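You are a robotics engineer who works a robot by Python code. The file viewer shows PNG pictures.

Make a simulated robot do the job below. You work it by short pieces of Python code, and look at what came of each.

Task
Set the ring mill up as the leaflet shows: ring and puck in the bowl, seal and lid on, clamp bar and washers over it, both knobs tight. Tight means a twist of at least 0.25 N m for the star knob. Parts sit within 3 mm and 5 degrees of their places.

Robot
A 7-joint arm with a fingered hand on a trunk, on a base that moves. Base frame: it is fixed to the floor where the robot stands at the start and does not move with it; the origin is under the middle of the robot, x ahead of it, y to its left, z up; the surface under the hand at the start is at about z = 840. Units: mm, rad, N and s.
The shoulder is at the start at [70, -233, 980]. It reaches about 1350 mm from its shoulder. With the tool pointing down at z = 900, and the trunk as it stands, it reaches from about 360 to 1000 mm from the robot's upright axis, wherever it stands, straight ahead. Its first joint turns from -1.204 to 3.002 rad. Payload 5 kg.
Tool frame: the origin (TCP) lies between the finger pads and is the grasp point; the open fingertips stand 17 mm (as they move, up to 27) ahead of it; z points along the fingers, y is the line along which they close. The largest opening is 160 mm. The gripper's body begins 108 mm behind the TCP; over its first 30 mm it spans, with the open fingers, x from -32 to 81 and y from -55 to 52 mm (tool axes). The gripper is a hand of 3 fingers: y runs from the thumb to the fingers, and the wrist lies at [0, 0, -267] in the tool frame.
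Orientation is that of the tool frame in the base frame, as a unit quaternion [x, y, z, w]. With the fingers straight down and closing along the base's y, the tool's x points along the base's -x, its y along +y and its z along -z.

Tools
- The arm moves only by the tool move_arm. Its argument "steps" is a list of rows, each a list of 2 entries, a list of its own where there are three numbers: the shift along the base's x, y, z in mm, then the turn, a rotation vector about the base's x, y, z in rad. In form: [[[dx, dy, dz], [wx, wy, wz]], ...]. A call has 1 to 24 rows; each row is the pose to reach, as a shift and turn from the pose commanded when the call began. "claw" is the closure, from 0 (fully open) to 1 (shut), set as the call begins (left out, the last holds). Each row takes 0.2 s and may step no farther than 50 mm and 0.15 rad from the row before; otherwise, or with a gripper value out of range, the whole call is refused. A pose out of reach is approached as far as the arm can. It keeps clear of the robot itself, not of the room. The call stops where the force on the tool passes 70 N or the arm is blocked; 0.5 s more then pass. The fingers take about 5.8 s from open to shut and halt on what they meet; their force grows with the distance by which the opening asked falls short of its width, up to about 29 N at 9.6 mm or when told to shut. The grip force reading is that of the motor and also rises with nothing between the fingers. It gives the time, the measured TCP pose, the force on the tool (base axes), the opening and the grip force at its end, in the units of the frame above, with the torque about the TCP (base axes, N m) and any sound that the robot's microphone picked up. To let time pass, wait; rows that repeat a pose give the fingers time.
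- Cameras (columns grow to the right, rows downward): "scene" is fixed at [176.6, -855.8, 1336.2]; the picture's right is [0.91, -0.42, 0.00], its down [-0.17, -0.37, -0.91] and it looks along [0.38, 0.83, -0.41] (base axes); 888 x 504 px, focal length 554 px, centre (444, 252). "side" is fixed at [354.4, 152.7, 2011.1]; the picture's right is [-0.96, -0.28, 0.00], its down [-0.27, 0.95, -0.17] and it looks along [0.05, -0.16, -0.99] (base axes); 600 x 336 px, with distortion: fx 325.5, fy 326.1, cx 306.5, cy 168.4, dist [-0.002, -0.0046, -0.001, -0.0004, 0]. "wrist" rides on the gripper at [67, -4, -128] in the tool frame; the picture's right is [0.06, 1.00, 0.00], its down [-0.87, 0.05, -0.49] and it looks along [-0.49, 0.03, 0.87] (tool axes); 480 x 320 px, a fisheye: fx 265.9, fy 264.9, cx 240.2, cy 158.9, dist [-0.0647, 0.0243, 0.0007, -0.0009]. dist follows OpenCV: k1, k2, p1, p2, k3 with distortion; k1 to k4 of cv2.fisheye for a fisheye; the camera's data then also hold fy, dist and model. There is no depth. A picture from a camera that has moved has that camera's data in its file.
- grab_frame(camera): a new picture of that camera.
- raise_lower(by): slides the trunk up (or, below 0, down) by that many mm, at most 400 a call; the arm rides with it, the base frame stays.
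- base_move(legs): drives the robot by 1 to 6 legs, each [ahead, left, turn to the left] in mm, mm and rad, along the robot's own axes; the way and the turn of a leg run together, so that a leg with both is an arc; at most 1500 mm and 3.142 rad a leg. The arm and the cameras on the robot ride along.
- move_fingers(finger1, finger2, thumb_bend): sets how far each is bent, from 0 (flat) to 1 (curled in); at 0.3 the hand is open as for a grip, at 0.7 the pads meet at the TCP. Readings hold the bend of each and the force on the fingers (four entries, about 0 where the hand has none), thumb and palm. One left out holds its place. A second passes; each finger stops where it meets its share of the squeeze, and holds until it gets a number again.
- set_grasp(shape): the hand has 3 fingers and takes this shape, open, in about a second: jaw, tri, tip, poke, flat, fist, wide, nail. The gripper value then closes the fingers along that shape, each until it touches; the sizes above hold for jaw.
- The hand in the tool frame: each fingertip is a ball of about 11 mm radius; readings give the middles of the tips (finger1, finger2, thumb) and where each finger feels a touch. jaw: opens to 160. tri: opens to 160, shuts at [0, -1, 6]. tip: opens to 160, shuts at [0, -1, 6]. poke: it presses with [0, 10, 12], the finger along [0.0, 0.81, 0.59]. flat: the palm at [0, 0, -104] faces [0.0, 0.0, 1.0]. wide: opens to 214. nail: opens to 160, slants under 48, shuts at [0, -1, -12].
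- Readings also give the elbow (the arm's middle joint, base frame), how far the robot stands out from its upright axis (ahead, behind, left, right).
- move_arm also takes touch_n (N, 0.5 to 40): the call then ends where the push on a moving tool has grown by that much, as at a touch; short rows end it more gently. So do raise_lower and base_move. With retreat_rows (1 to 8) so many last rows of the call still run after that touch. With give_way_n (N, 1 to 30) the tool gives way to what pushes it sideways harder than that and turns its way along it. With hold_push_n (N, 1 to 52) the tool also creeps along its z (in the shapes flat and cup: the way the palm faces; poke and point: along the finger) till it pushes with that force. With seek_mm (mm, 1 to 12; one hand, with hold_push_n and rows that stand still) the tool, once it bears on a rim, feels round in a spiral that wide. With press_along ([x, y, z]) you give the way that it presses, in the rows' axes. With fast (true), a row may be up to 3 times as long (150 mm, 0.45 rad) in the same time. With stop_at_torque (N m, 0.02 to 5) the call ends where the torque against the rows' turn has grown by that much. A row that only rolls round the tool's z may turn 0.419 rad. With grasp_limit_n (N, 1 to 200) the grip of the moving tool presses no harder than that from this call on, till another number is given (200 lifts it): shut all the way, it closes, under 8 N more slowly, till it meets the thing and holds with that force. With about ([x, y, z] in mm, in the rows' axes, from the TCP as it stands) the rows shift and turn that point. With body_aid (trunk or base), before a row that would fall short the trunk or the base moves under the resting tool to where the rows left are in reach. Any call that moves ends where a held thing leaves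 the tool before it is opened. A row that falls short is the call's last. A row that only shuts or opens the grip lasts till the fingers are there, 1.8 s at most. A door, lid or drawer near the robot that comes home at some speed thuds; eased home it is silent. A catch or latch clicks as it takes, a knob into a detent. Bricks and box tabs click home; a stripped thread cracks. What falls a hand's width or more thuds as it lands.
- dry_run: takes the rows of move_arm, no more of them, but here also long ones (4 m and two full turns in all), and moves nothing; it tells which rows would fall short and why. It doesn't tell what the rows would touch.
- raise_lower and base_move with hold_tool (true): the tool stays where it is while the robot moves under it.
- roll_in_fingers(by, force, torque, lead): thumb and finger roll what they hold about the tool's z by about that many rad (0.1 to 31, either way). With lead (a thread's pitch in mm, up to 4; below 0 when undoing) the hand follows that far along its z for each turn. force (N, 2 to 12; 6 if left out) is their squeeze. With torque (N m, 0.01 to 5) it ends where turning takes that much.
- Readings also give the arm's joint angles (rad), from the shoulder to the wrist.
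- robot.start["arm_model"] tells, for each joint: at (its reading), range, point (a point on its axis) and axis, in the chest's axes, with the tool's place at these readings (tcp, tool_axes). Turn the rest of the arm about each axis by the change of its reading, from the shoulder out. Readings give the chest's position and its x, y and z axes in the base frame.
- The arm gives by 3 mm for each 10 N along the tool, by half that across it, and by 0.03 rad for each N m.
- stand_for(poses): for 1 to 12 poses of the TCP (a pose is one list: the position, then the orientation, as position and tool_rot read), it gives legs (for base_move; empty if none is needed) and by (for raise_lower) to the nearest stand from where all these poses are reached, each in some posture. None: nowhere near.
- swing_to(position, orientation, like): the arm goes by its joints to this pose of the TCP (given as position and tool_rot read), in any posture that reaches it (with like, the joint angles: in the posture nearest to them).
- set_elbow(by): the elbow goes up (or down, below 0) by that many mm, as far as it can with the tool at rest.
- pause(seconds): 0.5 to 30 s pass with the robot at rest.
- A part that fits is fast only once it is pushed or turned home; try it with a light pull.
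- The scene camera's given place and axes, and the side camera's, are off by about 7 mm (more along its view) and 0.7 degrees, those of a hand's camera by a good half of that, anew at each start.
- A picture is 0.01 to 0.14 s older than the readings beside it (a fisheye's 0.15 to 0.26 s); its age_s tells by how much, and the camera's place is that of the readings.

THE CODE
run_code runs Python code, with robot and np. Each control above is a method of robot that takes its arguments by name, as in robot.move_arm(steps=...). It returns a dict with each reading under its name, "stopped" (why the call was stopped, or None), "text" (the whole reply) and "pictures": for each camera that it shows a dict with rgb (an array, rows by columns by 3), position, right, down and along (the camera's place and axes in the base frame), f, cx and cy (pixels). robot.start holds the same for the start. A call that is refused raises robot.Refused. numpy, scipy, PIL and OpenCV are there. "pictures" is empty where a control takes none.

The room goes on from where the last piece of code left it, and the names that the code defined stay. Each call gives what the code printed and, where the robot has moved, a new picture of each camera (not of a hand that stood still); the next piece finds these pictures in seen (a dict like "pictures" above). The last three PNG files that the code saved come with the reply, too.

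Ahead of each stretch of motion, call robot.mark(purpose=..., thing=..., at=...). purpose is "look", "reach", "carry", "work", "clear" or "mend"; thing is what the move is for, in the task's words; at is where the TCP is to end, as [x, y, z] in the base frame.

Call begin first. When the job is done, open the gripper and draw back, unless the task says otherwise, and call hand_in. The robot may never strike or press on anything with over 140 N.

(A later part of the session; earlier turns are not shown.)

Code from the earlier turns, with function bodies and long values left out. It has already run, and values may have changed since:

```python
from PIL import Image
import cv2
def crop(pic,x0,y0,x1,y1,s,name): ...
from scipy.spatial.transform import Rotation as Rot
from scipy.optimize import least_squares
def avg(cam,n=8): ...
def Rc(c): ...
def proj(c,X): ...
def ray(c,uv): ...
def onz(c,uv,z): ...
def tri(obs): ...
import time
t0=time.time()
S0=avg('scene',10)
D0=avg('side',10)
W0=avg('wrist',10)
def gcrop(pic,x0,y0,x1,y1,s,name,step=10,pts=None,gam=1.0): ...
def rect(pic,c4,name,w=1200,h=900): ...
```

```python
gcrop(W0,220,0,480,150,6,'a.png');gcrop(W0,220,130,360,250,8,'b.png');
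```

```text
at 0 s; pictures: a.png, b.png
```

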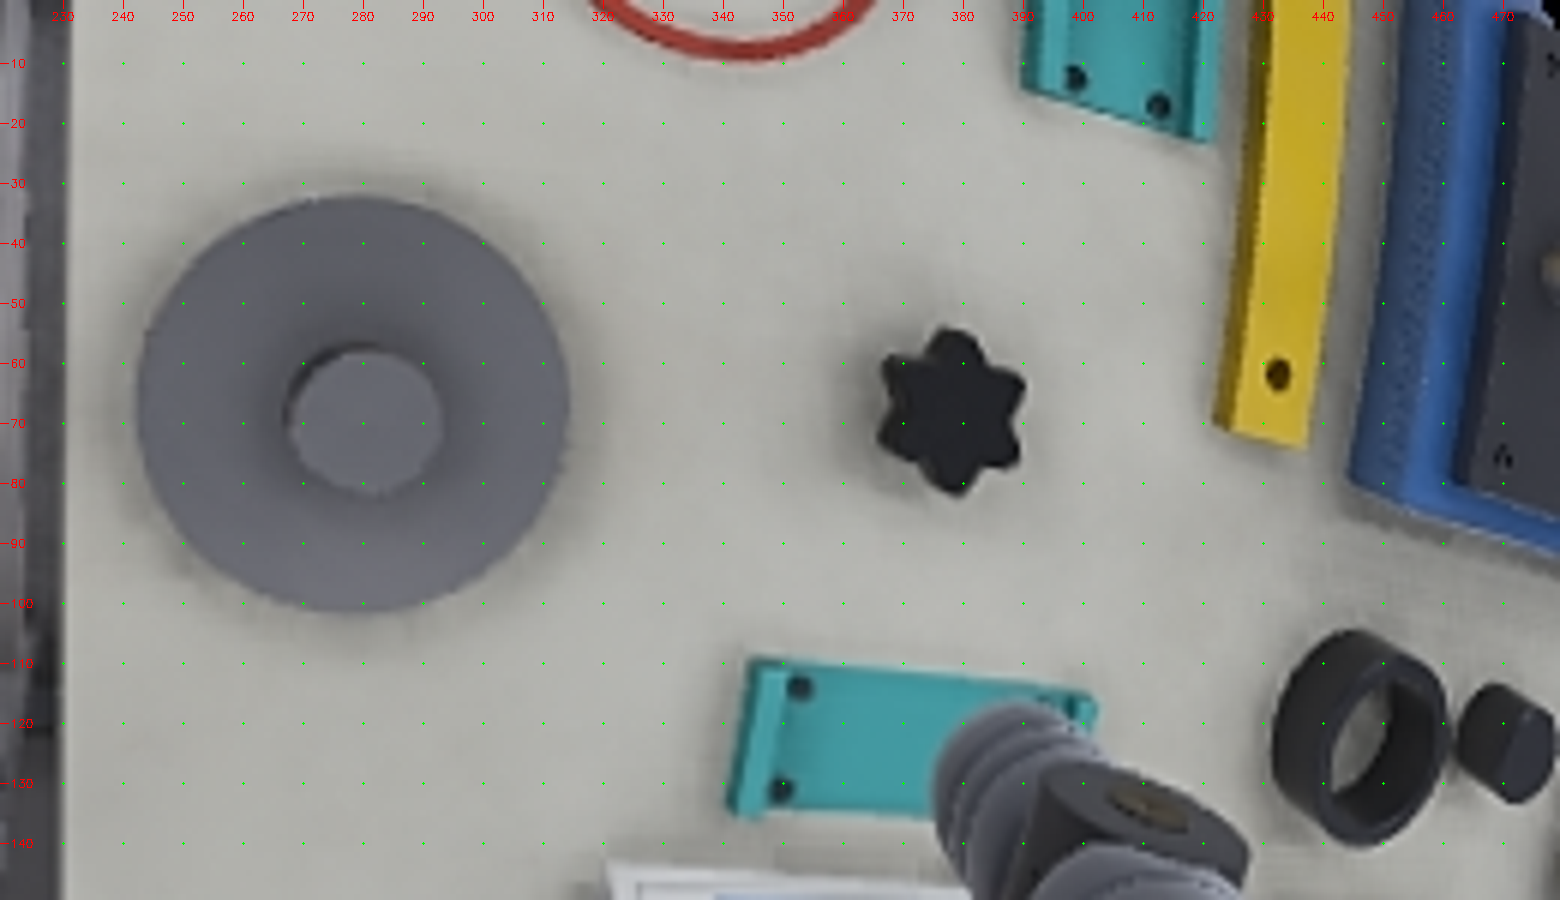

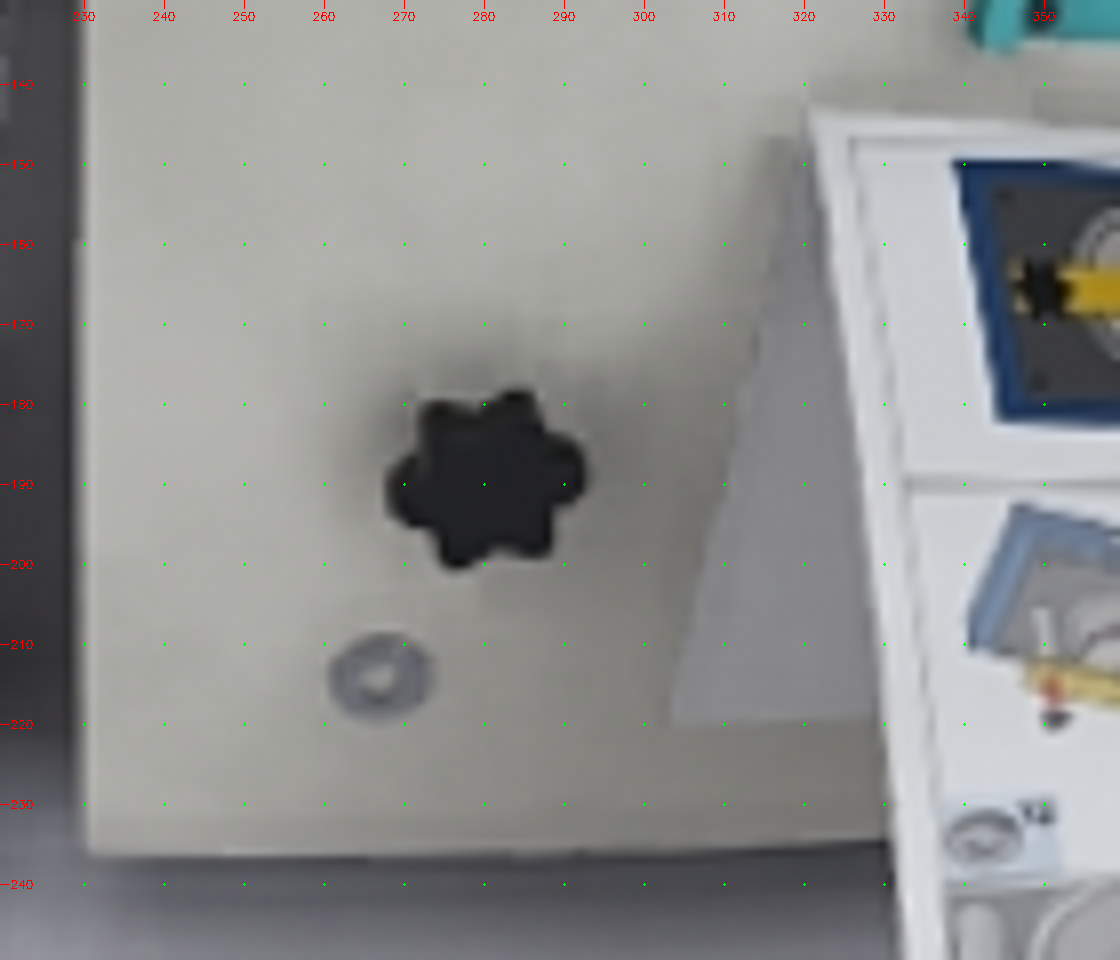

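```python
def Z(x0,y0,s): return lambda X,Y:(X/s+x0-.5,Y/s+y0-.5)
s1=Z(230,180,8);s2=Z(340,195,11);d1=Z(210,170,8);s3=Z(235,285,6);s4=Z(425,280,5);d2=Z(210,55,7);w1=Z(220,0,6);w2=Z(220,130,8)
VIEWS={'S':('scene',S0),'D':('side',D0),'W0':('wrist',W0)}
OBS={
'barA':{'S':s3(771,90),'D':d1(741,105),'W0':w1(1278,374)},
'barB':{'S':s3(132,249),'D':d1(1156,201)},
'barc1':{'S':s3(863,98),'D':d1(703,55),'W0':w1(1232,432)},
'barc2':{'S':s3(822,47),'D':d1(683,133),'W0':w1(1306,449)},
'barc3':{'S':s3(62,303),'D':d1(1217,173)},
'barc4':{'S':s3(40,243),'D':d1(1197,254)},
't1a':{'S':s3(587,263),'D':d2(818,825),'W0':w1(1159,105)},
't1b':{'S':s3(213,361),'D':d2(1014,873)},
't1c':{'D':d2(833,761),'W0':w1(1076,78)},
't2a':{'S':s4(93,116),'D':d2(439,713)},
't2b':{'S':s4(175,95),'D':d2(375,697)},
't2c':{'D':d2(484,542),'W0':w1(800,688),'S':s4(217,237)},
't2d':{'D':d2(420,526),'W0':w1(781,790)},
'lidtop':{'S':s4(243,461),'D':d2(687,300),'W0':w1(367,422)},
'washFar':{'S':s4(1051,259),'D':d2(129,194),'W0':w2(381,679)},
'washNear':{'S':s3(662,1031),'D':d2(1072,337)},
'tabc':{'S':s4(1405,331),'D':d2(43,36),'W0':w2(88,853)},
'leafc':{'S':s4(466,265),'D':d2(399,417),'W0':w2(808,110)},
'leaffoot':{'S':s4(913,143),'W0':w2(671,723)},
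'pl1':{'S':s1(1019,688),'D':d1(666,248),'W0':w1(1470,483)},
'pl2':{'S':s1(308,835),'D':d1(1044,340)},
'pl3':{'S':s1(127,467),'D':d1(911,922)},
'pl4':{'S':s1(735,355),'D':d1(519,820)},
'postR':{'S':s1(608,406),'D':d1(842,352)},
'postL':{'S':s1(427,174),'D':d1(727,835)},
'puck':{'S':s2(500,555),'D':d1(389,431),'W0':w1(1529,756)},
'ring':{'S':s2(729,727),'D':d1(428,212),'W0':w1(1386,754)},
'bowl':{'S':s2(368,246),'D':d1(234,748)},
'knobN':{'S':s3(1054,222),'D':d2(644,628),'W0':w1(957,415)},
'knobF':{'S':s4(832,245),'D':d2(256,247),'W0':w2(487,485)},
}
def corr(c,p):
    q=dict(c); R=Rc(c); U,_,Vt=np.linalg.svd(R); R=U@Vt
    R2=Rot.from_rotvec(p[3:6]).as_matrix()@R
    q['position']=np.array(c['position'])+p[:3]@R; q['right'],q['down'],q['along']=R2
    return q
CAL={k:np.zeros(6) for k in ('scene','side','wrist')}
FIX=[]  # (view, uv, X, sigma)
def bundle(extra=None,verbose=True):
    global CAL,PT
    names=list(OBS)
    X0=[tri([(corr(VIEWS[v][1],CAL[VIEWS[v][0]]),np.array(uv)) for v,uv in OBS[n].items()])[0] for n in names]
    x0=np.r_[CAL['scene'],CAL['side'],CAL['wrist'],np.ravel(X0)]
    sig=np.r_[4,4,7,[.008]*3,4,4,7,[.008]*3,2.5,2.5,4,[.005]*3]
    def f(x,det=False):
        cal={'scene':x[:6],'side':x[6:12],'wrist':x[12:18]}
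        cs={v:corr(c,cal[k]) for v,(k,c) in VIEWS.items()}
        P={n:x[18+3*i:21+3*i] for i,n in enumerate(names)}
        r=[x[:18]/sig]; D={}
        for v in cs:
            ns=[n for n in names if v in OBS[n]]
            if not ns: continue
            e=proj(cs[v],[P[n] for n in ns])-np.array([OBS[n][v] for n in ns]); r.append(e.ravel()/0.4)
            for n,ee in zip(ns,e): D.setdefault(n,{})[v]=np.round(ee,1).tolist()
        for v,uv,X,s in FIX: r.append((proj(cs[v],X)[0]-uv)/s)
        if extra: r.append(np.array(extra(P)))
        if det: return cal,P,D
        return np.concatenate(r)
    s=least_squares(f,x0,loss='soft_l1',f_scale=2,x_scale=np.r_[sig,np.ones(len(x0)-18)])
    CAL,PT,D=f(s.x,True)
    if verbose:
        for k in CAL: print(k,CAL[k][:3],np.degrees(CAL[k][3:]))
        for n in names: print(n,PT[n],D[n])
def extra(P):
    z=lambda n:P[n][2]
    r=[(z('pl1')-z(k))/.3 for k in('pl2','pl3','pl4')]+[(z('barA')-z(k))/.3 for k in('barB','barc1','barc2','barc3','barc4')]
    r+=[(z('washFar')-z('washNear'))/.3,(z('postR')-z('postL'))/.3]+[(z('t1a')-z(k))/.5 for k in('t1b','t1c','t2a','t2b','t2c','t2d')]+[(z('tabc')-840)/3]
    return r
bundle(extra)
```

```text
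scene [-1.25 -6.68 -2.1 ] [ 0.05  0.22 -0.67]
side [ 0.64 -0.19  0.87] [ 0.15 -0.    0.12]
wrist [-0.59 -0.22  3.17] [0.2  0.3  0.16]
barA [408.36  19.95 851.67] {'S': [0.1, -0.0], 'D': [-0.0, 0.1], 'W0': [-0.1, -0.1]}
barB [218.58   9.51 851.7 ] {'S': [0.0, 0.1], 'D': [0.0, 0.1]}
barc1 [432.19   3.41 851.67] {'S': [-0.0, -0.2], 'D': [-0.4, 0.1], 'W0': [-0.2, -0.3]}
barc2 [430.45  39.58 851.72] {'S': [-0.2, 0.0], 'D': [-0.3, 0.1], 'W0': [-0.3, 0.1]}
barc3 [197.1  -10.68 851.67] {'S': [-0.2, -0.0], 'D': [-0.3, -0.1]}
barc4 [195.4   25.75 851.59] {'S': [-0.1, -0.3], 'D': [0.0, -0.3]}
t1a [334.78 -41.67 844.35] {'S': [-0.0, 0.0], 'D': [0.0, 0.0], 'W0': [0.0, 0.0]}
t1b [231.13 -46.14 844.31] {'S': [-0.0, -0.0], 'D': [-0.0, -0.1]}
t1c [336.14 -75.28 844.45] {'D': [0.0, 0.3], 'W0': [-0.2, 0.0]}
t2a [540.69 -43.26 844.34] {'S': [0.0, -0.0], 'D': [0.0, -0.0]}
t2b [574.9  -42.   844.31] {'S': [0.1, -0.1], 'D': [0.1, 0.0]}
t2c [ 544.49 -137.48  844.32] {'S': [0.4, -0.1], 'D': [0.2, 0.1], 'W0': [0.1, -0.3]}
t2d [ 579.5  -136.29  844.36] {'D': [0.2, 0.1], 'W0': [-0.1, 0.1]}
lidtop [ 476.6  -285.45  871.53] {'S': [0.1, -0.1], 'D': [-0.0, 0.2], 'W0': [-0.1, -0.1]}
washFar [ 786.76 -269.96  843.65] {'S': [-0.1, 0.2], 'D': [0.1, 0.1], 'W0': [0.0, 0.3]}
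washNear [ 275.43 -335.25  843.64] {'S': [-0.0, -0.0], 'D': [-0.0, -0.1]}
tabc [ 864.36 -346.17  838.93] {'S': [-0.1, -0.0], 'D': [-0.1, -0.0], 'W0': [-0.1, 0.0]}
leafc [ 608.91 -190.59  845.37] {'S': [-0.2, 0.0], 'D': [-0.1, -0.0], 'W0': [-0.1, 0.1]}
leaffoot [ 801.26 -184.71  840.96] {'S': [0.3, -0.2], 'W0': [0.1, -0.5]}
pl1 [420.23  90.76 888.88] {'S': [-0.2, -0.5], 'D': [0.1, -0.4], 'W0': [-0.1, 0.1]}
pl2 [253.76  84.52 888.88] {'S': [0.0, 0.0], 'D': [0.0, 0.0]}
pl3 [243.16 329.38 888.9 ] {'S': [0.1, 0.1], 'D': [0.2, 0.1]}
pl4 [410.32 336.49 888.97] {'S': [0.2, 0.4], 'D': [0.1, 0.3]}
postR [336.46 116.24 966.43] {'S': [0.0, 0.0], 'D': [0.0, 0.0]}
postL [328.24 305.83 966.42] {'S': [-0.0, -0.1], 'D': [0.0, -0.0]}
puck [513.76 199.54 870.36] {'S': [-0.2, 0.2], 'D': [-0.0, -0.1], 'W0': [0.2, 0.2]}
ring [525.66 105.19 870.56] {'S': [-0.1, -0.0], 'D': [0.0, -0.0], 'W0': [-0.1, 0.1]}
bowl [534.29 342.04 884.53] {'S': [-0.0, 0.0], 'D': [-0.0, -0.0]}
knobN [ 449.22 -113.25  866.16] {'S': [0.1, 0.3], 'D': [0.1, -0.4], 'W0': [0.4, 0.1]}
knobF [ 706.15 -255.16  862.67] {'S': [-0.1, 0.2], 'D': [0.1, -0.3], 'W0': [0.2, 0.2]}
at 0 s; pictures: none, as the robot has not moved
```

```python
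from scipy.ndimage import map_coordinates, gaussian_filter
def cam(v): 
    k,c=VIEWS[v]; return corr(c,CAL[k])
def circ(x,y,z,r,a=None,n=72):
    a=np.linspace(0,2*np.pi,n,endpoint=False) if a is None else np.array(a)
    return np.c_[x+r*np.cos(a),y+r*np.sin(a),np.full(len(a),z)]
def img(c): return c['fl'] if 'fl' in c else c['rgb'].astype(float)
def edges(c,x,y,z,r,a0=0,a1=360,n=60,w=1.5,thr=4,sign=0):
    a=np.radians(np.linspace(a0,a1,n,endpoint=False))
    p=proj(c,circ(x,y,z,r,a)); t=proj(c,circ(x,y,z,r,a+.01))-p; nn=np.c_[t[:,1],-t[:,0]]; nn/=np.linalg.norm(nn,axis=1)[:,None]
    o=proj(c,circ(x,y,z,r+.5,a))-p; nn*=np.sign((o*nn).sum(1))[:,None]
    I=img(c); s=np.arange(-w-.5,w+.51,.1); out=[]
    for pi,ni in zip(p,nn):
        q=pi+s[:,None]*ni
        if q.min()<1 or q[:,0].max()>I.shape[1]-2 or q[:,1].max()>I.shape[0]-2: continue
        v=np.stack([map_coordinates(I[...,k],[q[:,1],q[:,0]],order=1) for k in range(3)],1)
        d=v[10:]-v[:-10]; g=np.linalg.norm(d,axis=1)/1.73 if sign==0 else sign*d.mean(1)
        g=gaussian_filter(g,3,mode='nearest'); i=g.argmax()
        if g[i]>thr and 0<i<len(g)-1: out.append(pi+s[i+5]*ni)
    return np.array(out).reshape(-1,2)
def cres(c,uv,x,y,z,r):
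    if len(uv)==0: return np.zeros(0)
    Q=onz(c,uv,z); a=np.arctan2(Q[:,1]-y,Q[:,0]-x)
    p=proj(c,circ(x,y,z,r,a)); t=proj(c,circ(x,y,z,r,a+.005))-p; nn=np.c_[t[:,1],-t[:,0]]; nn/=np.linalg.norm(nn,axis=1)[:,None]
    return ((uv-p)*nn).sum(1)
def fitc(specs,p0,fix=(),it=3,name='',w=1.5):
    p=np.array(p0,float); free=[i for i in range(4) if i not in fix]
    for k in range(it):
        E=[(cam(s[0]) if isinstance(s[0],str) else s[0],) for s in specs]
        E=[(e[0],edges(e[0],*p,a0=s[1],a1=s[2],sign=(s[3] if len(s)>3 else 0),w=w if k<it-1 else min(w,1.5))) for e,s in zip(E,specs)]
        def f(x):
            q=p.copy(); q[free]=x; return np.concatenate([cres(c,uv,*q) for c,uv in E])
        s_=least_squares(f,p[free],loss='cauchy',f_scale=.3); p[free]=s_.x
    print(name,p,'n',[len(e[1]) for e in E],'med',np.round(np.median(np.abs(s_.fun)),2)); return p
G={}
G['bowlO']=fitc([('S',-30,160,1),('D',-40,130,1)],[534,342,884.5,60],name='bowlO')
G['bowlI']=fitc([('S',-50,200,1),('D',0,360,1)],[534,342,884.5,51],name='bowlI')
G['ringO']=fitc([('S',-30,130,1),('D',-100,70,1)],[525.6,105,870.5,37],name='ringO')
G['ringI']=fitc([('S',0,360,1),('D',100,250,-1)],[525.6,105,870.5,30],name='ringI')
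G['puck']=fitc([('S',-20,160,1),('D',-70,100,1)],[513.8,199.5,870.5,20],name='puck')
G['seatO']=fitc([('S',0,360,-1),('D',0,360,-1)],[332.3,211,893,72],name='seatO')
G['seatI']=fitc([('S',0,360,1),('D',0,360,1)],[332.3,211,893,62],name='seatI')
G['lid']=fitc([('S',-20,160,1),('D',200,340,1),('W0',-60,110,1)],[476.6,-285.4,850,60],name='lid')
G['lidk']=fitc([('S',150,330),('W0',0,360)],[476.6,-285.4,871.5,19],name='lidk')
print(onz(cam('D'),[d2(956,562)],842))
G['sealO']=fitc([('S',-20,160,1),('D',0,360,1),('W0',-30,30,1)],[306,-190,842,59],name='sealO',w=2)
G['sealI']=fitc([('S',160,340,-1),('D',0,360,-1)],[306,-190,842,54],name='sealI',w=2)
G['wN']=fitc([('S',-20,160,1),('D',0,360,1)],[275.4,-335.2,843.6,14],name='wN')
G['wF']=fitc([('S',-40,130,1),('W0',-90,90,1)],[786.8,-270,843.6,14],fix=(2,),name='wF')
for n,uv in (('postR',s1(597,315)),('postL',s1(416,91))):
    for z in (985,990,995): print(n,z,proj(cam('S'),[*PT[n][:2],z]),uv)
print('leaf top', tri([(cam('D'),np.array([207.5,73])),(cam('S'),np.array([605,168.5]))]), onz(cam('D'),[[160.5,210.5]],1070),onz(cam('D'),[[233,224.5]],845))
```

```text
bowlO [533.92 340.19 884.36  58.72] n [54, 52] med 0.1
bowlI [533.55 339.02 888.75  48.62] n [60, 55] med 0.11
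ringO [525.33 105.03 869.88  37.34] n [51, 60] med 0.1
ringI [525.39 105.15 871.12  29.16] n [49, 60] med 0.1
puck [514.09 199.48 870.79  19.75] n [60, 60] med 0.1
seatO [332.05 210.64 897.06  70.23] n [56, 60] med 0.1
seatI [332.24 211.34 895.58  59.43] n [51, 60] med 0.21
lid [ 476.59 -285.22  850.76   59.3 ] n [60, 60, 60] med 0.11
lidk [ 476.89 -284.84  870.94   18.83] n [59, 60] med 0.2
[[ 302.69 -197.82  842.  ]]
sealO [ 302.49 -198.07  842.28   59.72] n [60, 60, 55] med 0.1
sealI [ 302.64 -198.01  841.99   52.86] n [60, 60] med 0.1
wN [ 275.06 -334.84  842.93   13.99] n [60, 60] med 0.09
wF [ 787.15 -269.85  843.6    14.04] n [60, 56] med 0.1
postR 985 [[304.37 220.87]] (304.125, 218.875)
postR 990 [[304.06 218.31]] (304.125, 218.875)
postR 995 [[303.74 215.73]] (304.125, 218.875)
postL 985 [[281.72 192.82]] (281.5, 190.875)
postL 990 [[281.41 190.55]] (281.5, 190.875)
postL 995 [[281.1  188.27]] (281.5, 190.875)
leaf top (array([ 758.49, -186.73, 1104.21]), [array([-0.1, -0.2]), array([-0.4,  0.2])]) [[ 765.23  235.46 1070.  ]] [[600.93 229.61 845.  ]]
at 0 s; pictures: none, as the robot has not moved
```

```python
def Q(psi): return (Rot.from_euler('z',psi,degrees=True)*Rot.from_quat([0,1,0,0]))
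def pose(p,psi): return list(map(float,p))+Q(psi).as_quat().tolist()
T={'bowl':(534,340,880),'mill':(332,211,930),'millhi':(332,211,1060),'ring':(525,105,880),'seal':(302,-198,850),'lid':(477,-285,875),'bar':(314,15,865),'wN':(275,-335,845),'wF':(787,-270,845),'kN':(449,-113,870),'pR':(336,116,1010),'pL':(328,306,1010)}
for n,p in T.items():
    o=[]
    for psi in (-90,0,90):
        try:
            r=robot.stand_for(poses=[pose(p,psi)]); o.append((psi,r.get('legs'),r.get('by')))
        except Exception as e: o.append((psi,str(e)))
    print(n,o)
print(r)
for psi in (-90,0,90): print(robot.stand_for(poses=[pose(p,psi) for p in T.values()])['text'])
```

```text
bowl [(-90, [], -200.0), (0, [], 0.0), (90, [], 0.0)]
mill [(-90, [], 0.0), (0, [], 0.0), (90, [], 0.0)]
millhi [(-90, [], 0.0), (0, [], 0.0), (90, [], 0.0)]
ring [(-90, [], 0.0), (0, [], 0.0), (90, [], 0.0)]
seal [(-90, [], -200.0), (0, [], -200.0), (90, [], -200.0)]
lid [(-90, [], 0.0), (0, [], 0.0), (90, [], 0.0)]
bar [(-90, [[-75.0, 0.0, 0.0]], 0.0), (0, [], -100.0), (90, [], -100.0)]
wN [(-90, [], -300.0), (0, [], -300.0), (90, [], -300.0)]
wF [(-90, [], 0.0), (0, [], 0.0), (90, [], 0.0)]
kN [(-90, [], 0.0), (0, [], 0.0), (90, [], 0.0)]
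pR [(-90, [], 0.0), (0, [], 0.0), (90, [], 0.0)]
pL [(-90, [], 0.0), (0, [], 0.0), (90, [], 0.0)]
{'stopped': None, 'text': 'legs: []\nby: 0.0', 'legs': [], 'by': 0.0, 'pictures': {}}
legs: [[-150.0, 150.0, 0.0]]
by: 0.0
legs: [[-150.0, 75.0, 0.0]]
by: 0.0
legs: [[-150.0, 75.0, 0.0]]
by: 0.0
at 0 s; pictures: scene, wrist, side
```

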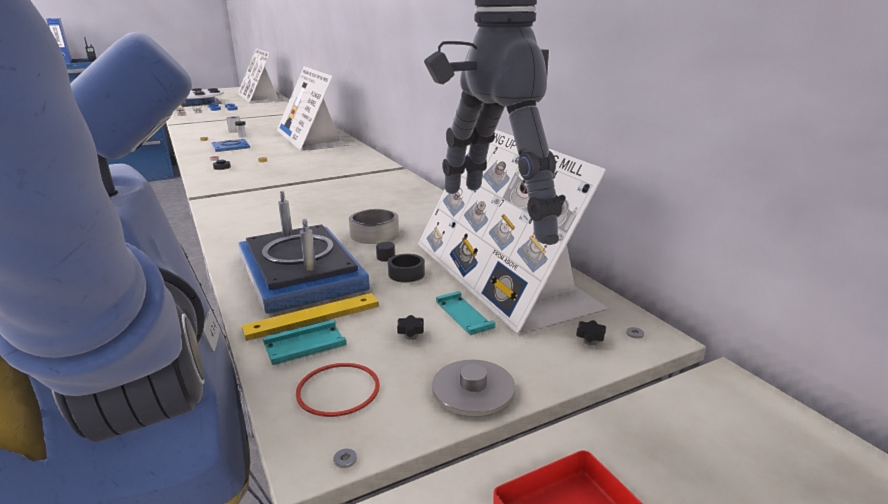

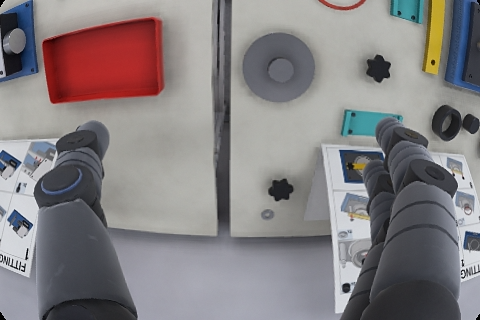

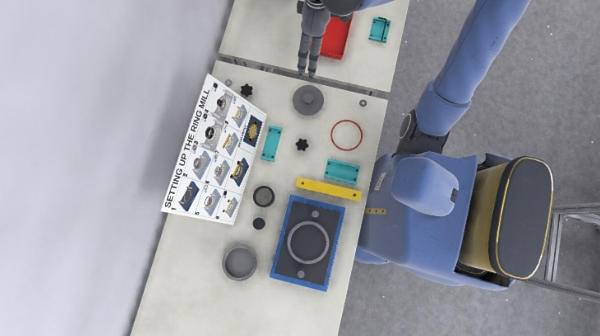

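```python
AM=robot.start['arm_model']; q0=np.array(AM['at']); RNG=np.array(AM['range']); AP=np.array(AM['point']); AA=np.array(AM['axis']); AA/=np.linalg.norm(AA,axis=1)[:,None]
def rod(a,t):
    K=np.array([[0,-a[2],a[1]],[a[2],0,-a[0]],[-a[1],a[0],0]]); return np.eye(3)+np.sin(t)*K+(1-np.cos(t))*K@K
def fk(q):
    R=np.eye(3);t=np.zeros(3);pts=[]
    for i in range(7):
        pts.append(R@AP[i]+t); Ri=rod(AA[i],q[i]-q0[i]); t=t+R@(AP[i]-Ri@AP[i]); R=R@Ri
    return R@np.array(AM['tcp'])+t, R@np.array(AM['tool_axes']).T, np.array(pts)
def ik(p,chest,qi=q0):
    def f(q):
        t,R,_=fk(np.r_[q,0]); m=np.minimum(q-RNG[:6,0],RNG[:6,1]-q)
        return np.r_[t+chest-p,300*(R[:2,2]),3*np.exp(-m/.15),.02*(q-qi[:6])]
    s=least_squares(f,np.clip(qi[:6],RNG[:6,0]+.02,RNG[:6,1]-.02),bounds=(RNG[:6,0],RNG[:6,1]),max_nfev=60)
    q=s.x; m=np.minimum(q-RNG[:6,0],RNG[:6,1]-q)
    return q,np.linalg.norm(s.fun[:5]),m.min(),fk(np.r_[q,0])[2][3]+chest
for ch in ([0,0,980],[-150,75,980],[-150,150,980],[-150,200,900],[-150,200,800],[-100,200,800],[-200,200,980]):
    o=[]
    for n,p in T.items():
        q,e,m,el=ik(np.array(p),np.array(ch)); o.append(f"{n}:{m:.2f}" +('!' if e>2 else ''))
    print(ch,' '.join(o))
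gcrop(D0,400,130,600,336,6,'a.png',step=20)
for z in (0,400,800): print(onz(cam('D'),[[555,208],[528,282],[549,280]],z))
```

```text
[0, 0, 980] bowl:0.00! mill:0.00! millhi:0.00! ring:0.00! seal:0.00! lid:0.08 bar:0.00! wN:0.00! wF:0.06 kN:0.04 pR:0.00! pL:0.00!
[-150, 75, 980] bowl:0.00! mill:0.00! millhi:0.00! ring:0.00! seal:0.00 lid:0.22 bar:0.00! wN:0.03 wF:0.00! kN:0.12 pR:0.00! pL:0.00!
[-150, 150, 980] bowl:0.00! mill:0.00! millhi:0.00! ring:0.00! seal:0.03 lid:0.25 bar:0.06 wN:0.11 wF:0.00! kN:0.19 pR:0.00! pL:0.00!
[-150, 200, 900] bowl:0.00! mill:0.00! millhi:0.00! ring:0.00! seal:0.14 lid:0.19 bar:0.12 wN:0.24 wF:0.00! kN:0.17 pR:0.00! pL:0.00!
[-150, 200, 800] bowl:0.00! mill:0.00! millhi:0.00! ring:0.00! seal:0.17 lid:0.09 bar:0.12 wN:0.14 wF:0.00! kN:0.08 pR:0.00! pL:0.00!
[-100, 200, 800] bowl:0.00! mill:0.00! millhi:0.00! ring:0.00! seal:0.18 lid:0.11 bar:0.16 wN:0.12 wF:0.00! kN:0.11 pR:0.00! pL:0.00!
[-200, 200, 980] bowl:0.00! mill:0.00! millhi:0.00! ring:0.00! seal:0.17 lid:0.23 bar:0.15 wN:0.26 wF:0.00! kN:0.19 pR:0.00 pL:0.00!
[[-1092.5   -361.74     0.  ]
 [-1007.79   117.07     0.  ]
 [-1126.97    71.18     0.  ]]
[[-804.7  -259.48  400.  ]
 [-736.85  124.06  400.  ]
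 [-832.31   87.3   400.  ]]
[[-516.9  -157.21  800.  ]
 [-465.9   131.05  800.  ]
 [-537.66  103.42  800.  ]]
at 0 s; pictures: a.png
```

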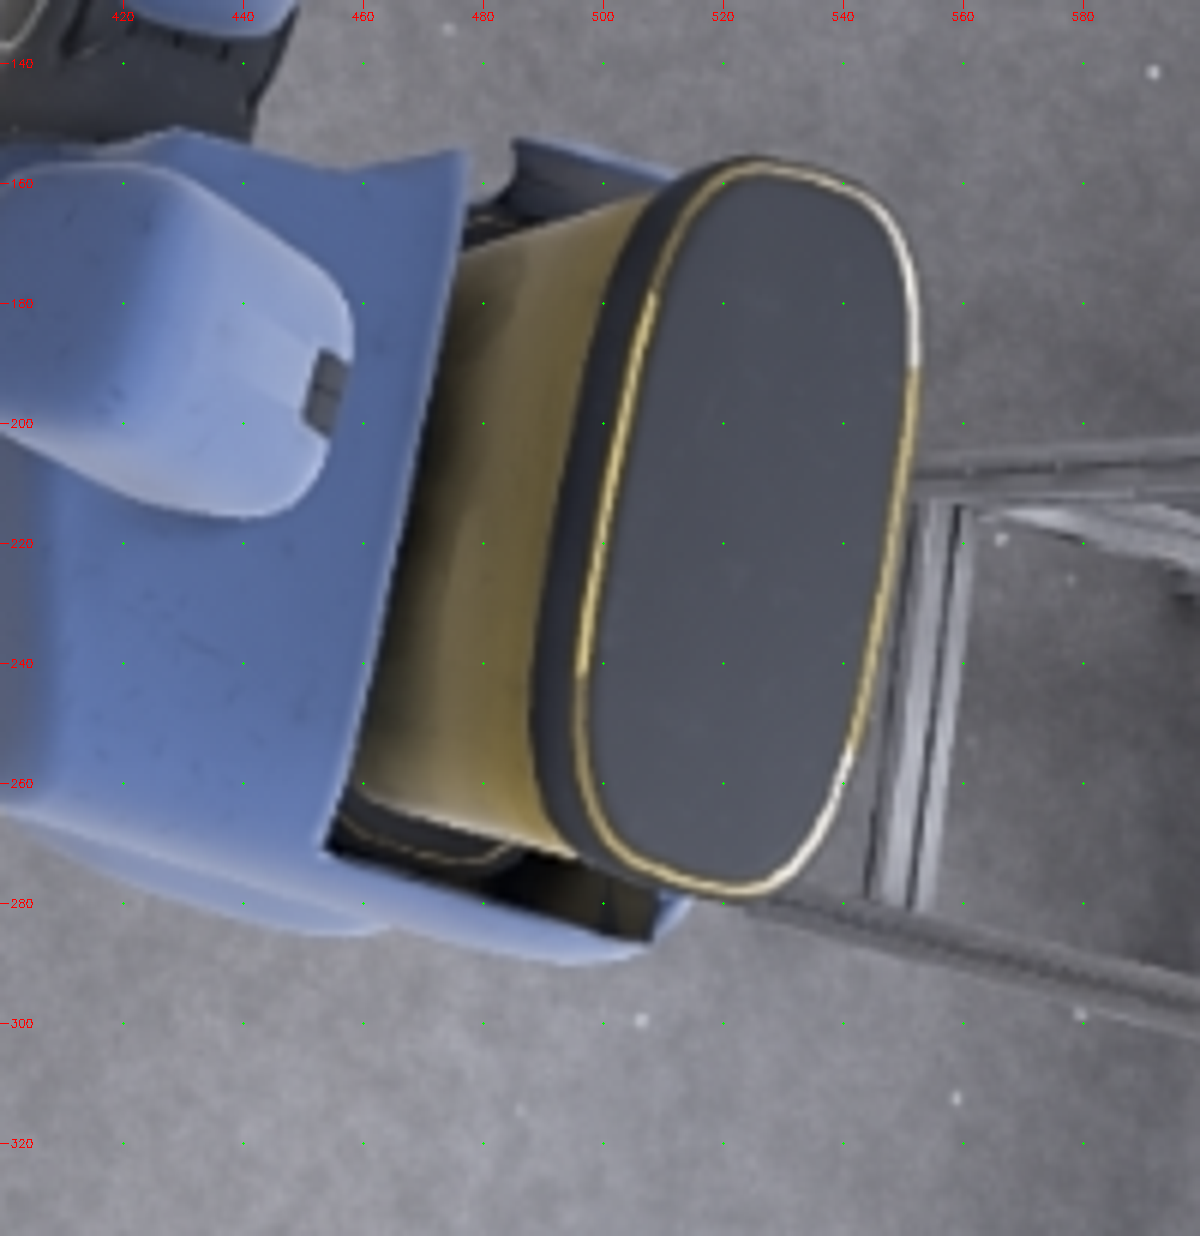

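```python
def ikb(p,b,qi=q0):
    Rb=Rot.from_euler('z',b[3]).as_matrix(); pl=Rb.T@(np.array(p)-np.array(b[:3]))
    q,e,m,el=ik(pl,np.zeros(3),qi); return q,e,m,Rb@el+np.array(b[:3])
t0=time.time()
res=[]
for x in (-100,-200):
  for y in (100,250):
    for z in (980,1150,1300,1380):
      for h in (0,.4,.8):
        ms=[]
        for n in ('bowl','millhi','pL','bar','wN','wF'):
            q,e,m,el=ikb(T[n],(x,y,z,h)); ms.append(m if e<2 else -e/100)
        res.append((min(ms),x,y,z,h,np.round(ms,2)))
res.sort(key=lambda a:-a[0])
for r in res[:15]: print(r)
print(time.time()-t0)
```

```text
(np.float64(-0.03665981702734964), -200, 250, 1300, 0.4, array([-0.03,  0.  ,  0.08, -0.04,  0.31,  0.14]))
(np.float64(-0.10086111075723034), -200, 250, 980, 0.4, array([ 0.05,  0.13,  0.08, -0.1 ,  0.13,  0.26]))
(np.float64(-0.1295030939615844), -200, 100, 1380, 0.8, array([ 0.06, -0.11,  0.11, -0.13,  0.18,  0.57]))
(np.float64(-0.31186331116615235), -200, 250, 1150, 0.4, array([ 0.07,  0.08,  0.12, -0.31,  0.24,  0.36]))
(np.float64(-0.4059283545424071), -200, 250, 1380, 0.4, array([-0.41,  0.01,  0.03,  0.07,  0.37, -0.08]))
(np.float64(-0.4674674905686962), -200, 100, 1300, 0.8, array([ 0.15, -0.13,  0.09, -0.47,  0.1 ,  0.58]))
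(np.float64(-0.5080580829285687), -200, 100, 980, 0.4, array([-0.51,  0.  , -0.44, -0.03,  0.05,  0.22]))
(np.float64(-0.5560771940589054), -200, 100, 1150, 0.4, array([-0.56,  0.04, -0.37, -0.24,  0.01,  0.31]))
(np.float64(-0.5614836403830872), -200, 250, 1380, 0.8, array([ 0.22, -0.56, -0.27,  0.01,  0.42,  0.6 ]))
(np.float64(-0.5902207426448016), -200, 250, 1300, 0.8, array([ 0.36, -0.59, -0.37, -0.31,  0.35,  0.56]))
(np.float64(-0.5996266204018065), -200, 250, 1150, 0.8, array([ 0.34, -0.29, -0.23, -0.6 ,  0.29,  0.54]))
(np.float64(-0.6568913632647666), -100, 250, 1380, 0.4, array([-0.41, -0.66, -0.28, -0.35,  0.26,  0.18]))
(np.float64(-0.6674437492193194), -200, 100, 980, 0.8, array([ 0.18,  0.15,  0.14, -0.55, -0.67,  0.34]))
(np.float64(-0.7134455291464634), -100, 250, 1300, 0.4, array([-0.04, -0.69, -0.31, -0.71,  0.19,  0.38]))
(np.float64(-0.7143717899208775), -100, 100, 980, 0.4, array([-0.48,  0.  , -0.55, -0.71, -0.38,  0.29]))
6.557577610015869
at 0 s; pictures: none, as the robot has not moved
```

```python
rng=np.random.default_rng(0)
def ik2(p,chest,qi):
    def f(q):
        t,R,_=fk(np.r_[q,0]); m=np.minimum(q-RNG[:6,0],RNG[:6,1]-q)
        return np.r_[t+chest-p,300*(R[:,2]-[0,0,-1]),3*np.exp(-m/.3)]
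    s=least_squares(f,np.clip(qi[:6],RNG[:6,0]+.02,RNG[:6,1]-.02),bounds=(RNG[:6,0],RNG[:6,1]),max_nfev=100)
    q=s.x; m=np.minimum(q-RNG[:6,0],RNG[:6,1]-q)
    return q,np.linalg.norm(s.fun[:6]),m.min(),fk(np.r_[q,0])[2][3]+chest
print(fk(np.zeros(7)))
for ch in ([0,0,980],[-150,150,980],[-150,150,1400]):
  print(ch)
  for n in ('bowl','mill','wN','wF'):
    sols=[]
    for k in range(10):
        q,e,m,el=ik2(np.array(T[n]),np.array(ch),rng.uniform(RNG[:,0],RNG[:,1]))
        if e<2: sols.append((m,q,el))
    sols.sort(key=lambda a:-a[0])
    for s in sols[:1]+sols[-1:]: print('  ',n,round(s[0],2),s[1],s[2])
```

```text
(array([   70.74,  -234.51, -1345.16]), array([[ 0.,  1.,  0.],
       [ 1., -0., -0.],
       [-0.,  0., -1.]]), array([[   68.3 ,  -141.3 ,     1.2 ],
       [   68.3 ,  -229.2 ,     1.6 ],
       [   68.59,  -229.85,  -166.86],
       [  106.92,  -231.4 ,  -559.96],
       [   70.01,  -233.04,  -984.25],
       [   70.2 ,  -233.4 , -1078.46],
       [   70.32,  -233.6 , -1133.46]]))
[0, 0, 980]
   bowl 0.21 [ 2.37 -0.19 -1.85  1.68 -0.99  0.73] [ 453.34  -83.76 1365.49]
   bowl 0.21 [ 2.37 -0.19 -1.85  1.68 -0.99  0.73] [ 453.34  -83.76 1365.49]
   mill 0.33 [ 2.49  0.04 -1.57  2.18 -0.95  0.72] [ 410.86 -210.01 1427.76]
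   mill 0.33 [ 2.49  0.04 -1.57  2.18 -0.95  0.72] [ 410.86 -210.01 1427.76]
   wF 0.24 [ 2.32  0.59 -2.3   1.72 -1.22  0.56] [ 436.73 -518.43 1293.68]
   wF 0.0 [ 2.41 -0.4   2.47  1.75  0.96  0.66] [ 440.4   -31.52 1354.76]
[-150, 150, 980]
   bowl 0.4 [ 2.34 -0.   -2.06  1.66 -1.    0.73] [ 331.95  -42.43 1361.5 ]
   bowl 0.4 [ 2.34 -0.   -2.06  1.66 -1.    0.73] [ 331.94  -42.43 1361.51]
   mill 0.32 [ 2.5   0.31 -1.86  2.2  -1.    0.71] [ 251.62 -212.01 1415.23]
   mill 0.32 [ 2.5   0.31 -1.86  2.2  -1.    0.71] [ 251.62 -212.   1415.23]
   wN 0.11 [ 0.16  2.25 -0.06  2.4  -1.12  0.53] [-102.4  -517.63 1334.02]
   wN 0.11 [ 2.66 -0.23  2.12  2.41  0.63  0.55] [ 193.38   17.98 1462.91]
   wF 0.24 [ 2.15 -0.1   2.32  1.17  1.17  0.79] [ 401.44  -50.47 1268.9 ]
   wF 0.14 [ 2.16  0.51 -2.4   1.13 -1.33  0.68] [ 351.72 -328.81 1239.74]
[-150, 150, 1400]
   bowl 0.37 [ 1.68 -0.03 -2.08  1.58 -1.05  0.11] [ 477.46  -31.24 1444.53]
   bowl 0.37 [ 1.68 -0.03 -2.08  1.58 -1.05  0.11] [ 477.46  -31.24 1444.54]
   mill 0.31 [ 1.8   0.14 -2.11  2.21 -1.02 -0.09] [ 468.02 -125.17 1513.38]
   mill 0.31 [ 1.8   0.14 -2.11  2.21 -1.02 -0.09] [ 468.02 -125.17 1513.38]
   wN 0.26 [ 1.7  -0.1   2.26  2.25  0.95 -0.29] [ 478.29  -50.52 1450.47]
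   wN 0.24 [-0.91  2.05  0.07  2.26 -0.67 -0.26] [ 146.29 -576.67 1533.53]
   wF 0.38 [ 1.57  0.58 -2.11  1.04 -1.09  0.27] [ 405.33 -360.75 1382.88]
   wF 0.13 [ 0.67  0.14  0.15  1.2   0.05 -1.88] [ 292.89 -164.06  990.12]
at 0 s; pictures: none, as the robot has not moved
```

```python
SEED={'A':np.array([0.1,2.3,0.2,2.0,-1.1,.7,0]),'B':np.array([2.2,.2,-2.0,1.8,-1,.6,0]),'C':np.array([.2,.3,.3,1.6,0,-1.6,0])}
def ikb(p,b,qi):
    Rb=Rot.from_euler('z',b[3]).as_matrix(); pl=Rb.T@(np.array(p)-np.array(b[:3]))
    q,e,m,el=ik2(pl,np.zeros(3),qi); return q,e,m,Rb@el+np.array(b[:3])
t0=time.time()
for br,zs in (('A',(980,1150,1300,1500)),('B',(980,1200)),('C',(1500,))):
  res=[]
  for x in (-100,-200):
    for y in (150,300,400,500):
      for z in zs:
        for h in (-.3,0,.3,.6):
          ms=[]
          for n in ('bowl','millhi','pL','bar','wN','wF'):
            q,e,m,el=ikb(T[n],(x,y,z,h),SEED[br]); ms.append(m if e<2 else -e/100)
            if ms[-1]<0: break
          res.append((round(float(min(ms)),2),x,y,z,h,np.round(ms,2)))
  res.sort(key=lambda a:-a[0]); print(br)
  for r in res[:10]: print(r)
print(time.time()-t0)
```

```text
A
(0.12, -200, 500, 980, 0.3, array([0.19, 0.12, 0.19, 0.21, 0.2 , 0.19]))
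(0.09, -200, 400, 980, 0.3, array([0.11, 0.14, 0.16, 0.09, 0.18, 0.16]))
(0.04, -200, 400, 1150, 0.3, array([0.14, 0.06, 0.04, 0.04, 0.33, 0.19]))
(0.02, -100, 500, 980, 0.3, array([0.24, 0.11, 0.02, 0.04, 0.1 , 0.28]))
(0.01, -200, 500, 1150, 0.3, array([0.26, 0.08, 0.01, 0.15, 0.35, 0.08]))
(0.0, -100, 500, 980, 0, array([0.04, 0.15, 0.13, 0.11, 0.27, 0.  ]))
(0.0, -200, 300, 980, 0.3, array([0.  , 0.11, 0.06, 0.02, 0.18, 0.16]))
(0.0, -200, 500, 980, 0.6, array([0.28, 0.  , 0.1 , 0.03, 0.  , 0.43]))
(-0.02, -200, 500, 1500, 0.6, array([ 0.05,  0.01,  0.01,  0.4 ,  0.81, -0.02]))
(-0.04, -200, 400, 980, 0.6, array([ 0.27,  0.08,  0.11,  0.05, -0.04]))
B
(0.1, -100, 150, 980, -0.3, array([0.15, 0.34, 0.37, 0.1 , 0.1 , 0.22]))
(0.06, -100, 150, 1200, -0.3, array([0.11, 0.3 , 0.24, 0.06, 0.12, 0.32]))
(0.06, -200, 150, 1200, -0.3, array([0.06, 0.4 , 0.23, 0.27, 0.26, 0.15]))
(0.05, -100, 400, 1200, -0.3, array([0.47, 0.1 , 0.11, 0.09, 0.05, 0.22]))
(0.04, -100, 300, 1200, -0.3, array([0.34, 0.15, 0.2 , 0.04, 0.09, 0.27]))
(0.01, -200, 150, 1200, 0, array([0.38, 0.34, 0.44, 0.12, 0.01, 0.26]))
(-0.02, -200, 500, 980, -0.3, array([ 0.41,  0.24,  0.34,  0.19, -0.02]))
(-0.09, -200, 300, 1200, 0.3, array([ 0.35,  0.05,  0.1 , -0.09]))
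(-0.1, -100, 500, 980, 0, array([ 0.32, -0.1 ]))
(-0.12, -200, 150, 1200, 0.3, array([ 0.4 ,  0.19,  0.28, -0.12]))
C
(-0.03, -100, 300, 1500, 0, array([-0.03]))
(-0.04, -200, 400, 1500, 0.3, array([-0.04]))
(-0.06, -200, 500, 1500, 0.3, array([-0.06]))
(-0.07, -100, 400, 1500, 0, array([-0.07]))
(-0.08, -200, 300, 1500, 0.6, array([-0.08]))
(-0.09, -100, 150, 1500, 0.6, array([-0.09]))
(-0.09, -100, 500, 1500, 0, array([-0.09]))
(-0.1, -100, 300, 1500, 0.3, array([-0.1]))
(-0.1, -200, 400, 1500, 0.6, array([-0.1]))
(-0.1, -200, 500, 1500, 0.6, array([-0.1]))
9.603328227996826
at 0 s; pictures: none, as the robot has not moved
```

```python
P0=np.array(robot.start['position']); R0=Rot.from_quat(robot.start['tool_rot'])
def dry_at(b,seq):
    Rb=Rot.from_euler('z',b[2]); rows=[]
    for p,psi in seq:
        pl=Rb.inv().apply(np.array(p,float)-[b[0],b[1],0]); rows.append([(pl-P0).tolist(),[0,0,float(np.radians(psi)-b[2])]])
    return robot.dry_run(steps=rows)['text']
seq1=[((520,340,1000),70),((534,340,880),70),((534,340,1040),70),((332,211,1040),90),((332,211,930),90),((328,306,1060),0),((328,306,985),0),((336,116,1060),0),((314,15,1040),0),((314,15,860),0),((314,15,1000),0),((302,-198,840),0),((275,-335,840),0),((477,-285,870),0),((787,-270,930),0),((787,-270,835),0)]
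for b in ((-200,450,.3),(-200,400,.3),(-150,450,.2),(-200,350,.3),(-250,400,.3),(-150,150,0)):
    print(b,dry_at(b,seq1))
```

```text
(-200, 450, 0.3) every row is in reach
fingertips at the last pose, as now bent (base frame): [[741.0, -887.0, 831.0], [770.0, -896.0, 831.0], [701.0, -1065.0, 833.0]]
(-200, 400, 0.3) every row is in reach
fingertips at the last pose, as now bent (base frame): [[756.0, -839.0, 831.0], [784.0, -848.0, 831.0], [716.0, -1018.0, 833.0]]
(-150, 450, 0.2) every row is in reach
fingertips at the last pose, as now bent (base frame): [[777.0, -798.0, 831.0], [806.0, -804.0, 831.0], [756.0, -980.0, 833.0]]
(-200, 350, 0.3) would fall short: row 3 (row 3: joint 2, 5 at its end (1 is at the shoulder); short by 12.0 mm and 0.017 rad; another posture of the arm reaches the last pose; with body_aid the robot looks for a place from which the rows are in reach)
fingertips at the last pose, as now bent (base frame): [[771.0, -791.0, 831.0], [799.0, -800.0, 831.0], [731.0, -970.0, 833.0]]
(-250, 400, 0.3) would fall short: row 3 (row 3: joint 2, 5 at its end (1 is at the shoulder); short by 9.0 mm and 0.0 rad; another posture of the arm reaches the last pose; with body_aid the robot looks for a place from which the rows are in reach)
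fingertips at the last pose, as now bent (base frame): [[804.0, -854.0, 831.0], [832.0, -863.0, 831.0], [764.0, -1032.0, 833.0]]
(-150, 150, 0) would fall short: row 1, 2, 3, 4, 5, 6, 7, 8, 9, 15, 16 (row 1: joint 2, 5 at its end (1 is at the shoulder); short by 356.0 mm and 0.75 rad; another posture of the arm reaches the last pose; with body_aid the robot looks for a place from which the rows are in reach)
fingertips at the last pose, as now bent (base frame): [[921.0, -328.0, 831.0], [951.0, -328.0, 831.0], [936.0, -510.0, 833.0]]
at 0 s; pictures: scene, wrist, side
```

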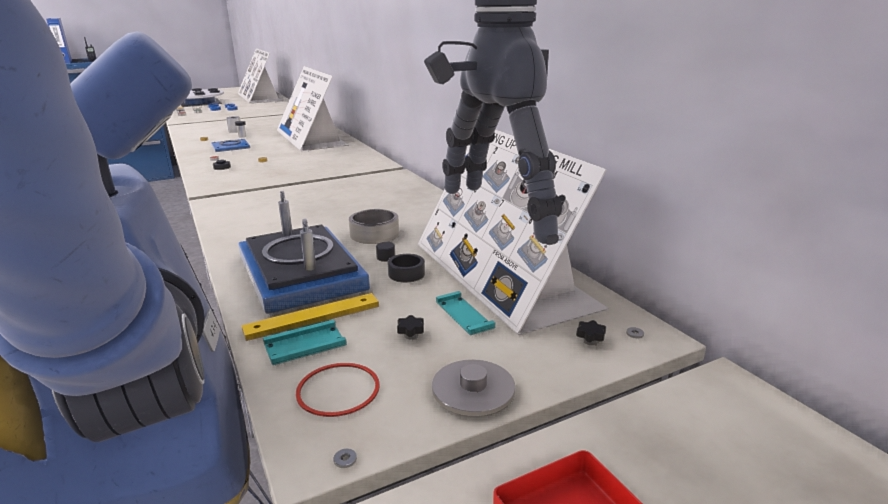

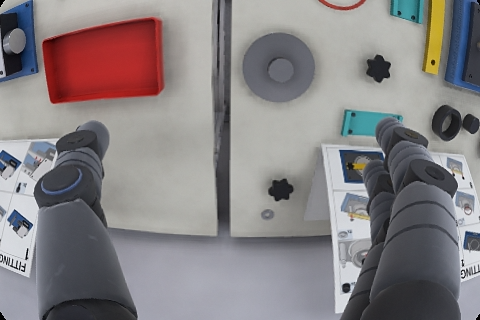

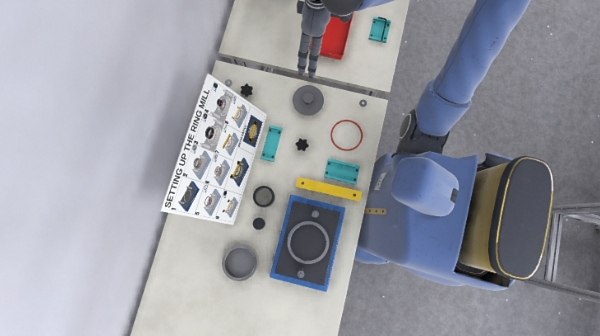

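```python
seq2=[((520,340,1060),70),((534,340,860),70),((534,340,1060),70),((332,211,1080),90),((332,211,930),90),((328,306,1090),0),((328,306,965),0),((336,116,1090),0),((314,15,1060),0),((314,15,840),0),((314,15,1040),0),((245,-198,850),0),((275,-335,840),0)]
seq3=[((332,211,1060),0),((525,105,1000),60),((525,105,860),60),((500,0,1050),0),((650,-290,1000),0),((787,-270,980),0),((800,-270,835),0),((706,-255,860),0)]
for b in ((-180,465,.25),(-120,485,.25),(-200,450,.3),(-150,450,.2),(-200,480,.25)):
    print(b,dry_at(b,seq2).split('\n')[0][:150],'|',dry_at(b,seq3).split('\n')[0][:150])
```

```text
(-180, 465, 0.25) every row is in reach | every row is in reach
(-120, 485, 0.25) would fall short: row 5, 6 (row 5: joint 2, 4 at its end (1 is at the shoulder); short by 19.0 mm and 0.0 rad; another posture of the arm reaches the  | every row is in reach
(-200, 450, 0.3) every row is in reach | every row is in reach
(-150, 450, 0.2) every row is in reach | every row is in reach
(-200, 480, 0.25) every row is in reach | every row is in reach
at 0 s; pictures: scene, wrist, side
```

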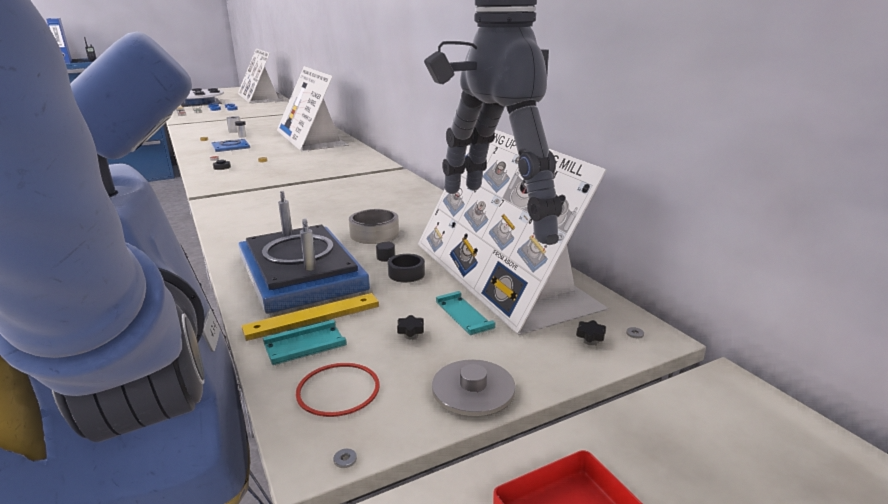

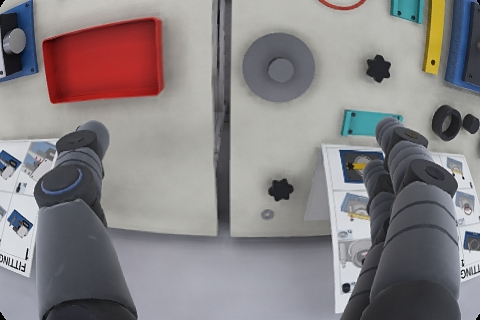

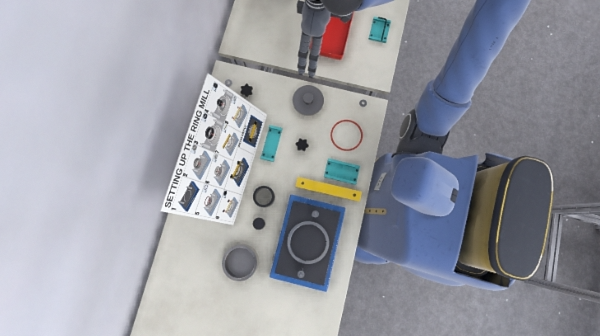

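```python
robot.mark(purpose="reach",thing="bowl",at=[534,340,880])
r=robot.base_move(legs=[[-142,477,0.25]])
print(r['text'])
```

```text
t: 3.0
position: [347.4, 242.4, 1145.6]
tool_rot: [-0.126, 0.992, 0.001, -0.001]
contact_force: [0.5, -0.6, -0.5]
moment: [0.01, 0.03, 0.0]
width: 159.9
grasp_force: 0.0
shape: jaw
bend: [0.3, 0.3, 0.3]
finger forces: [0.1, 0.0, 0.0, 0.0, 0.0, 0.0]
fingertips: [[14.7, 90.1, 5.5], [-15.0, 89.9, 6.1], [-0.5, -91.2, 4.5]]
joint angles: [0.082, 2.562, 0.489, 2.044, -1.379, 1.101, 0.817]
elbow: [-8.1, -35.5, 1460.7]
trunk travel left (down, up): [-370.0, 570.0]
robot x, y, heading: [-201.9, 454.0, 0.253]
stands out: [540.0, 280.0, 280.0, 629.0]
chest position: [-197.4, 453.4, 979.0]
chest axes: [[0.968, 0.251, -0.0019], [-0.251, 0.968, 0.0048], [0.003, -0.0041, 1.0]]
at 3 s; pictures: scene, wrist, side
```

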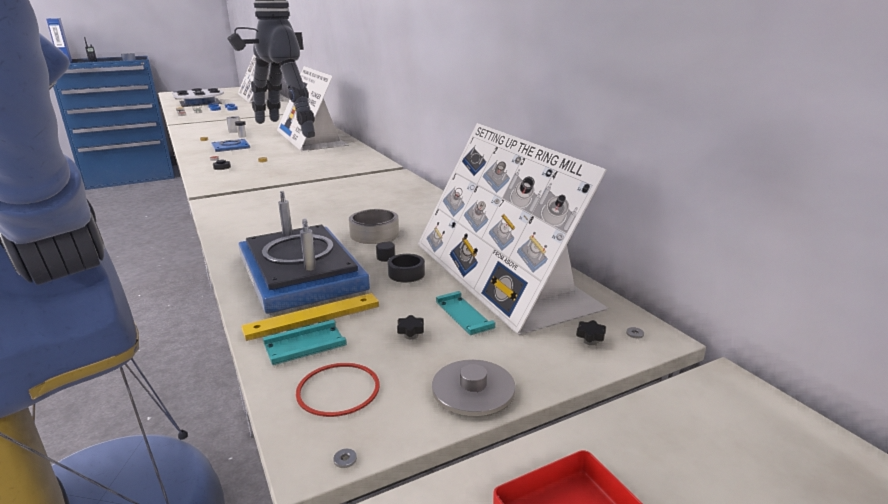

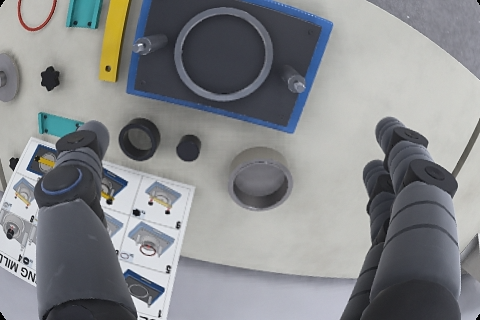

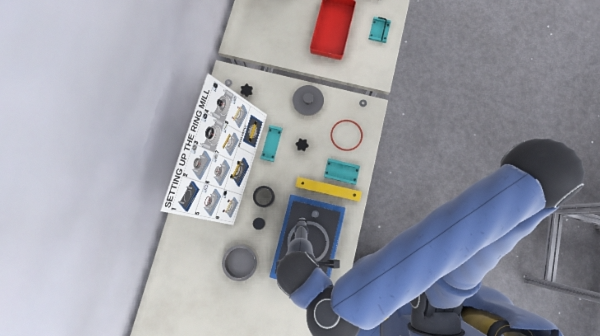

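```python
W1=avg('wrist',8); S1=avg('scene',8); VIEWS['W1']=('wrist',W1); RD={'W0':robot.start,'W1':r}
c=cam('W1')
pts=proj(c,[PT[n] for n in PT])
gcrop(W1,20,0,340,230,4.5,'a.png',pts=pts,gam=.7)
gcrop(W1,215,135,305,220,13,'b.png',gam=.8)
rect(S1,[[477,123],[605,168.5],[517.7,332.5],[418,243]],'c.png')
```

```text
at 3 s; pictures: a.png, b.png, c.png
```

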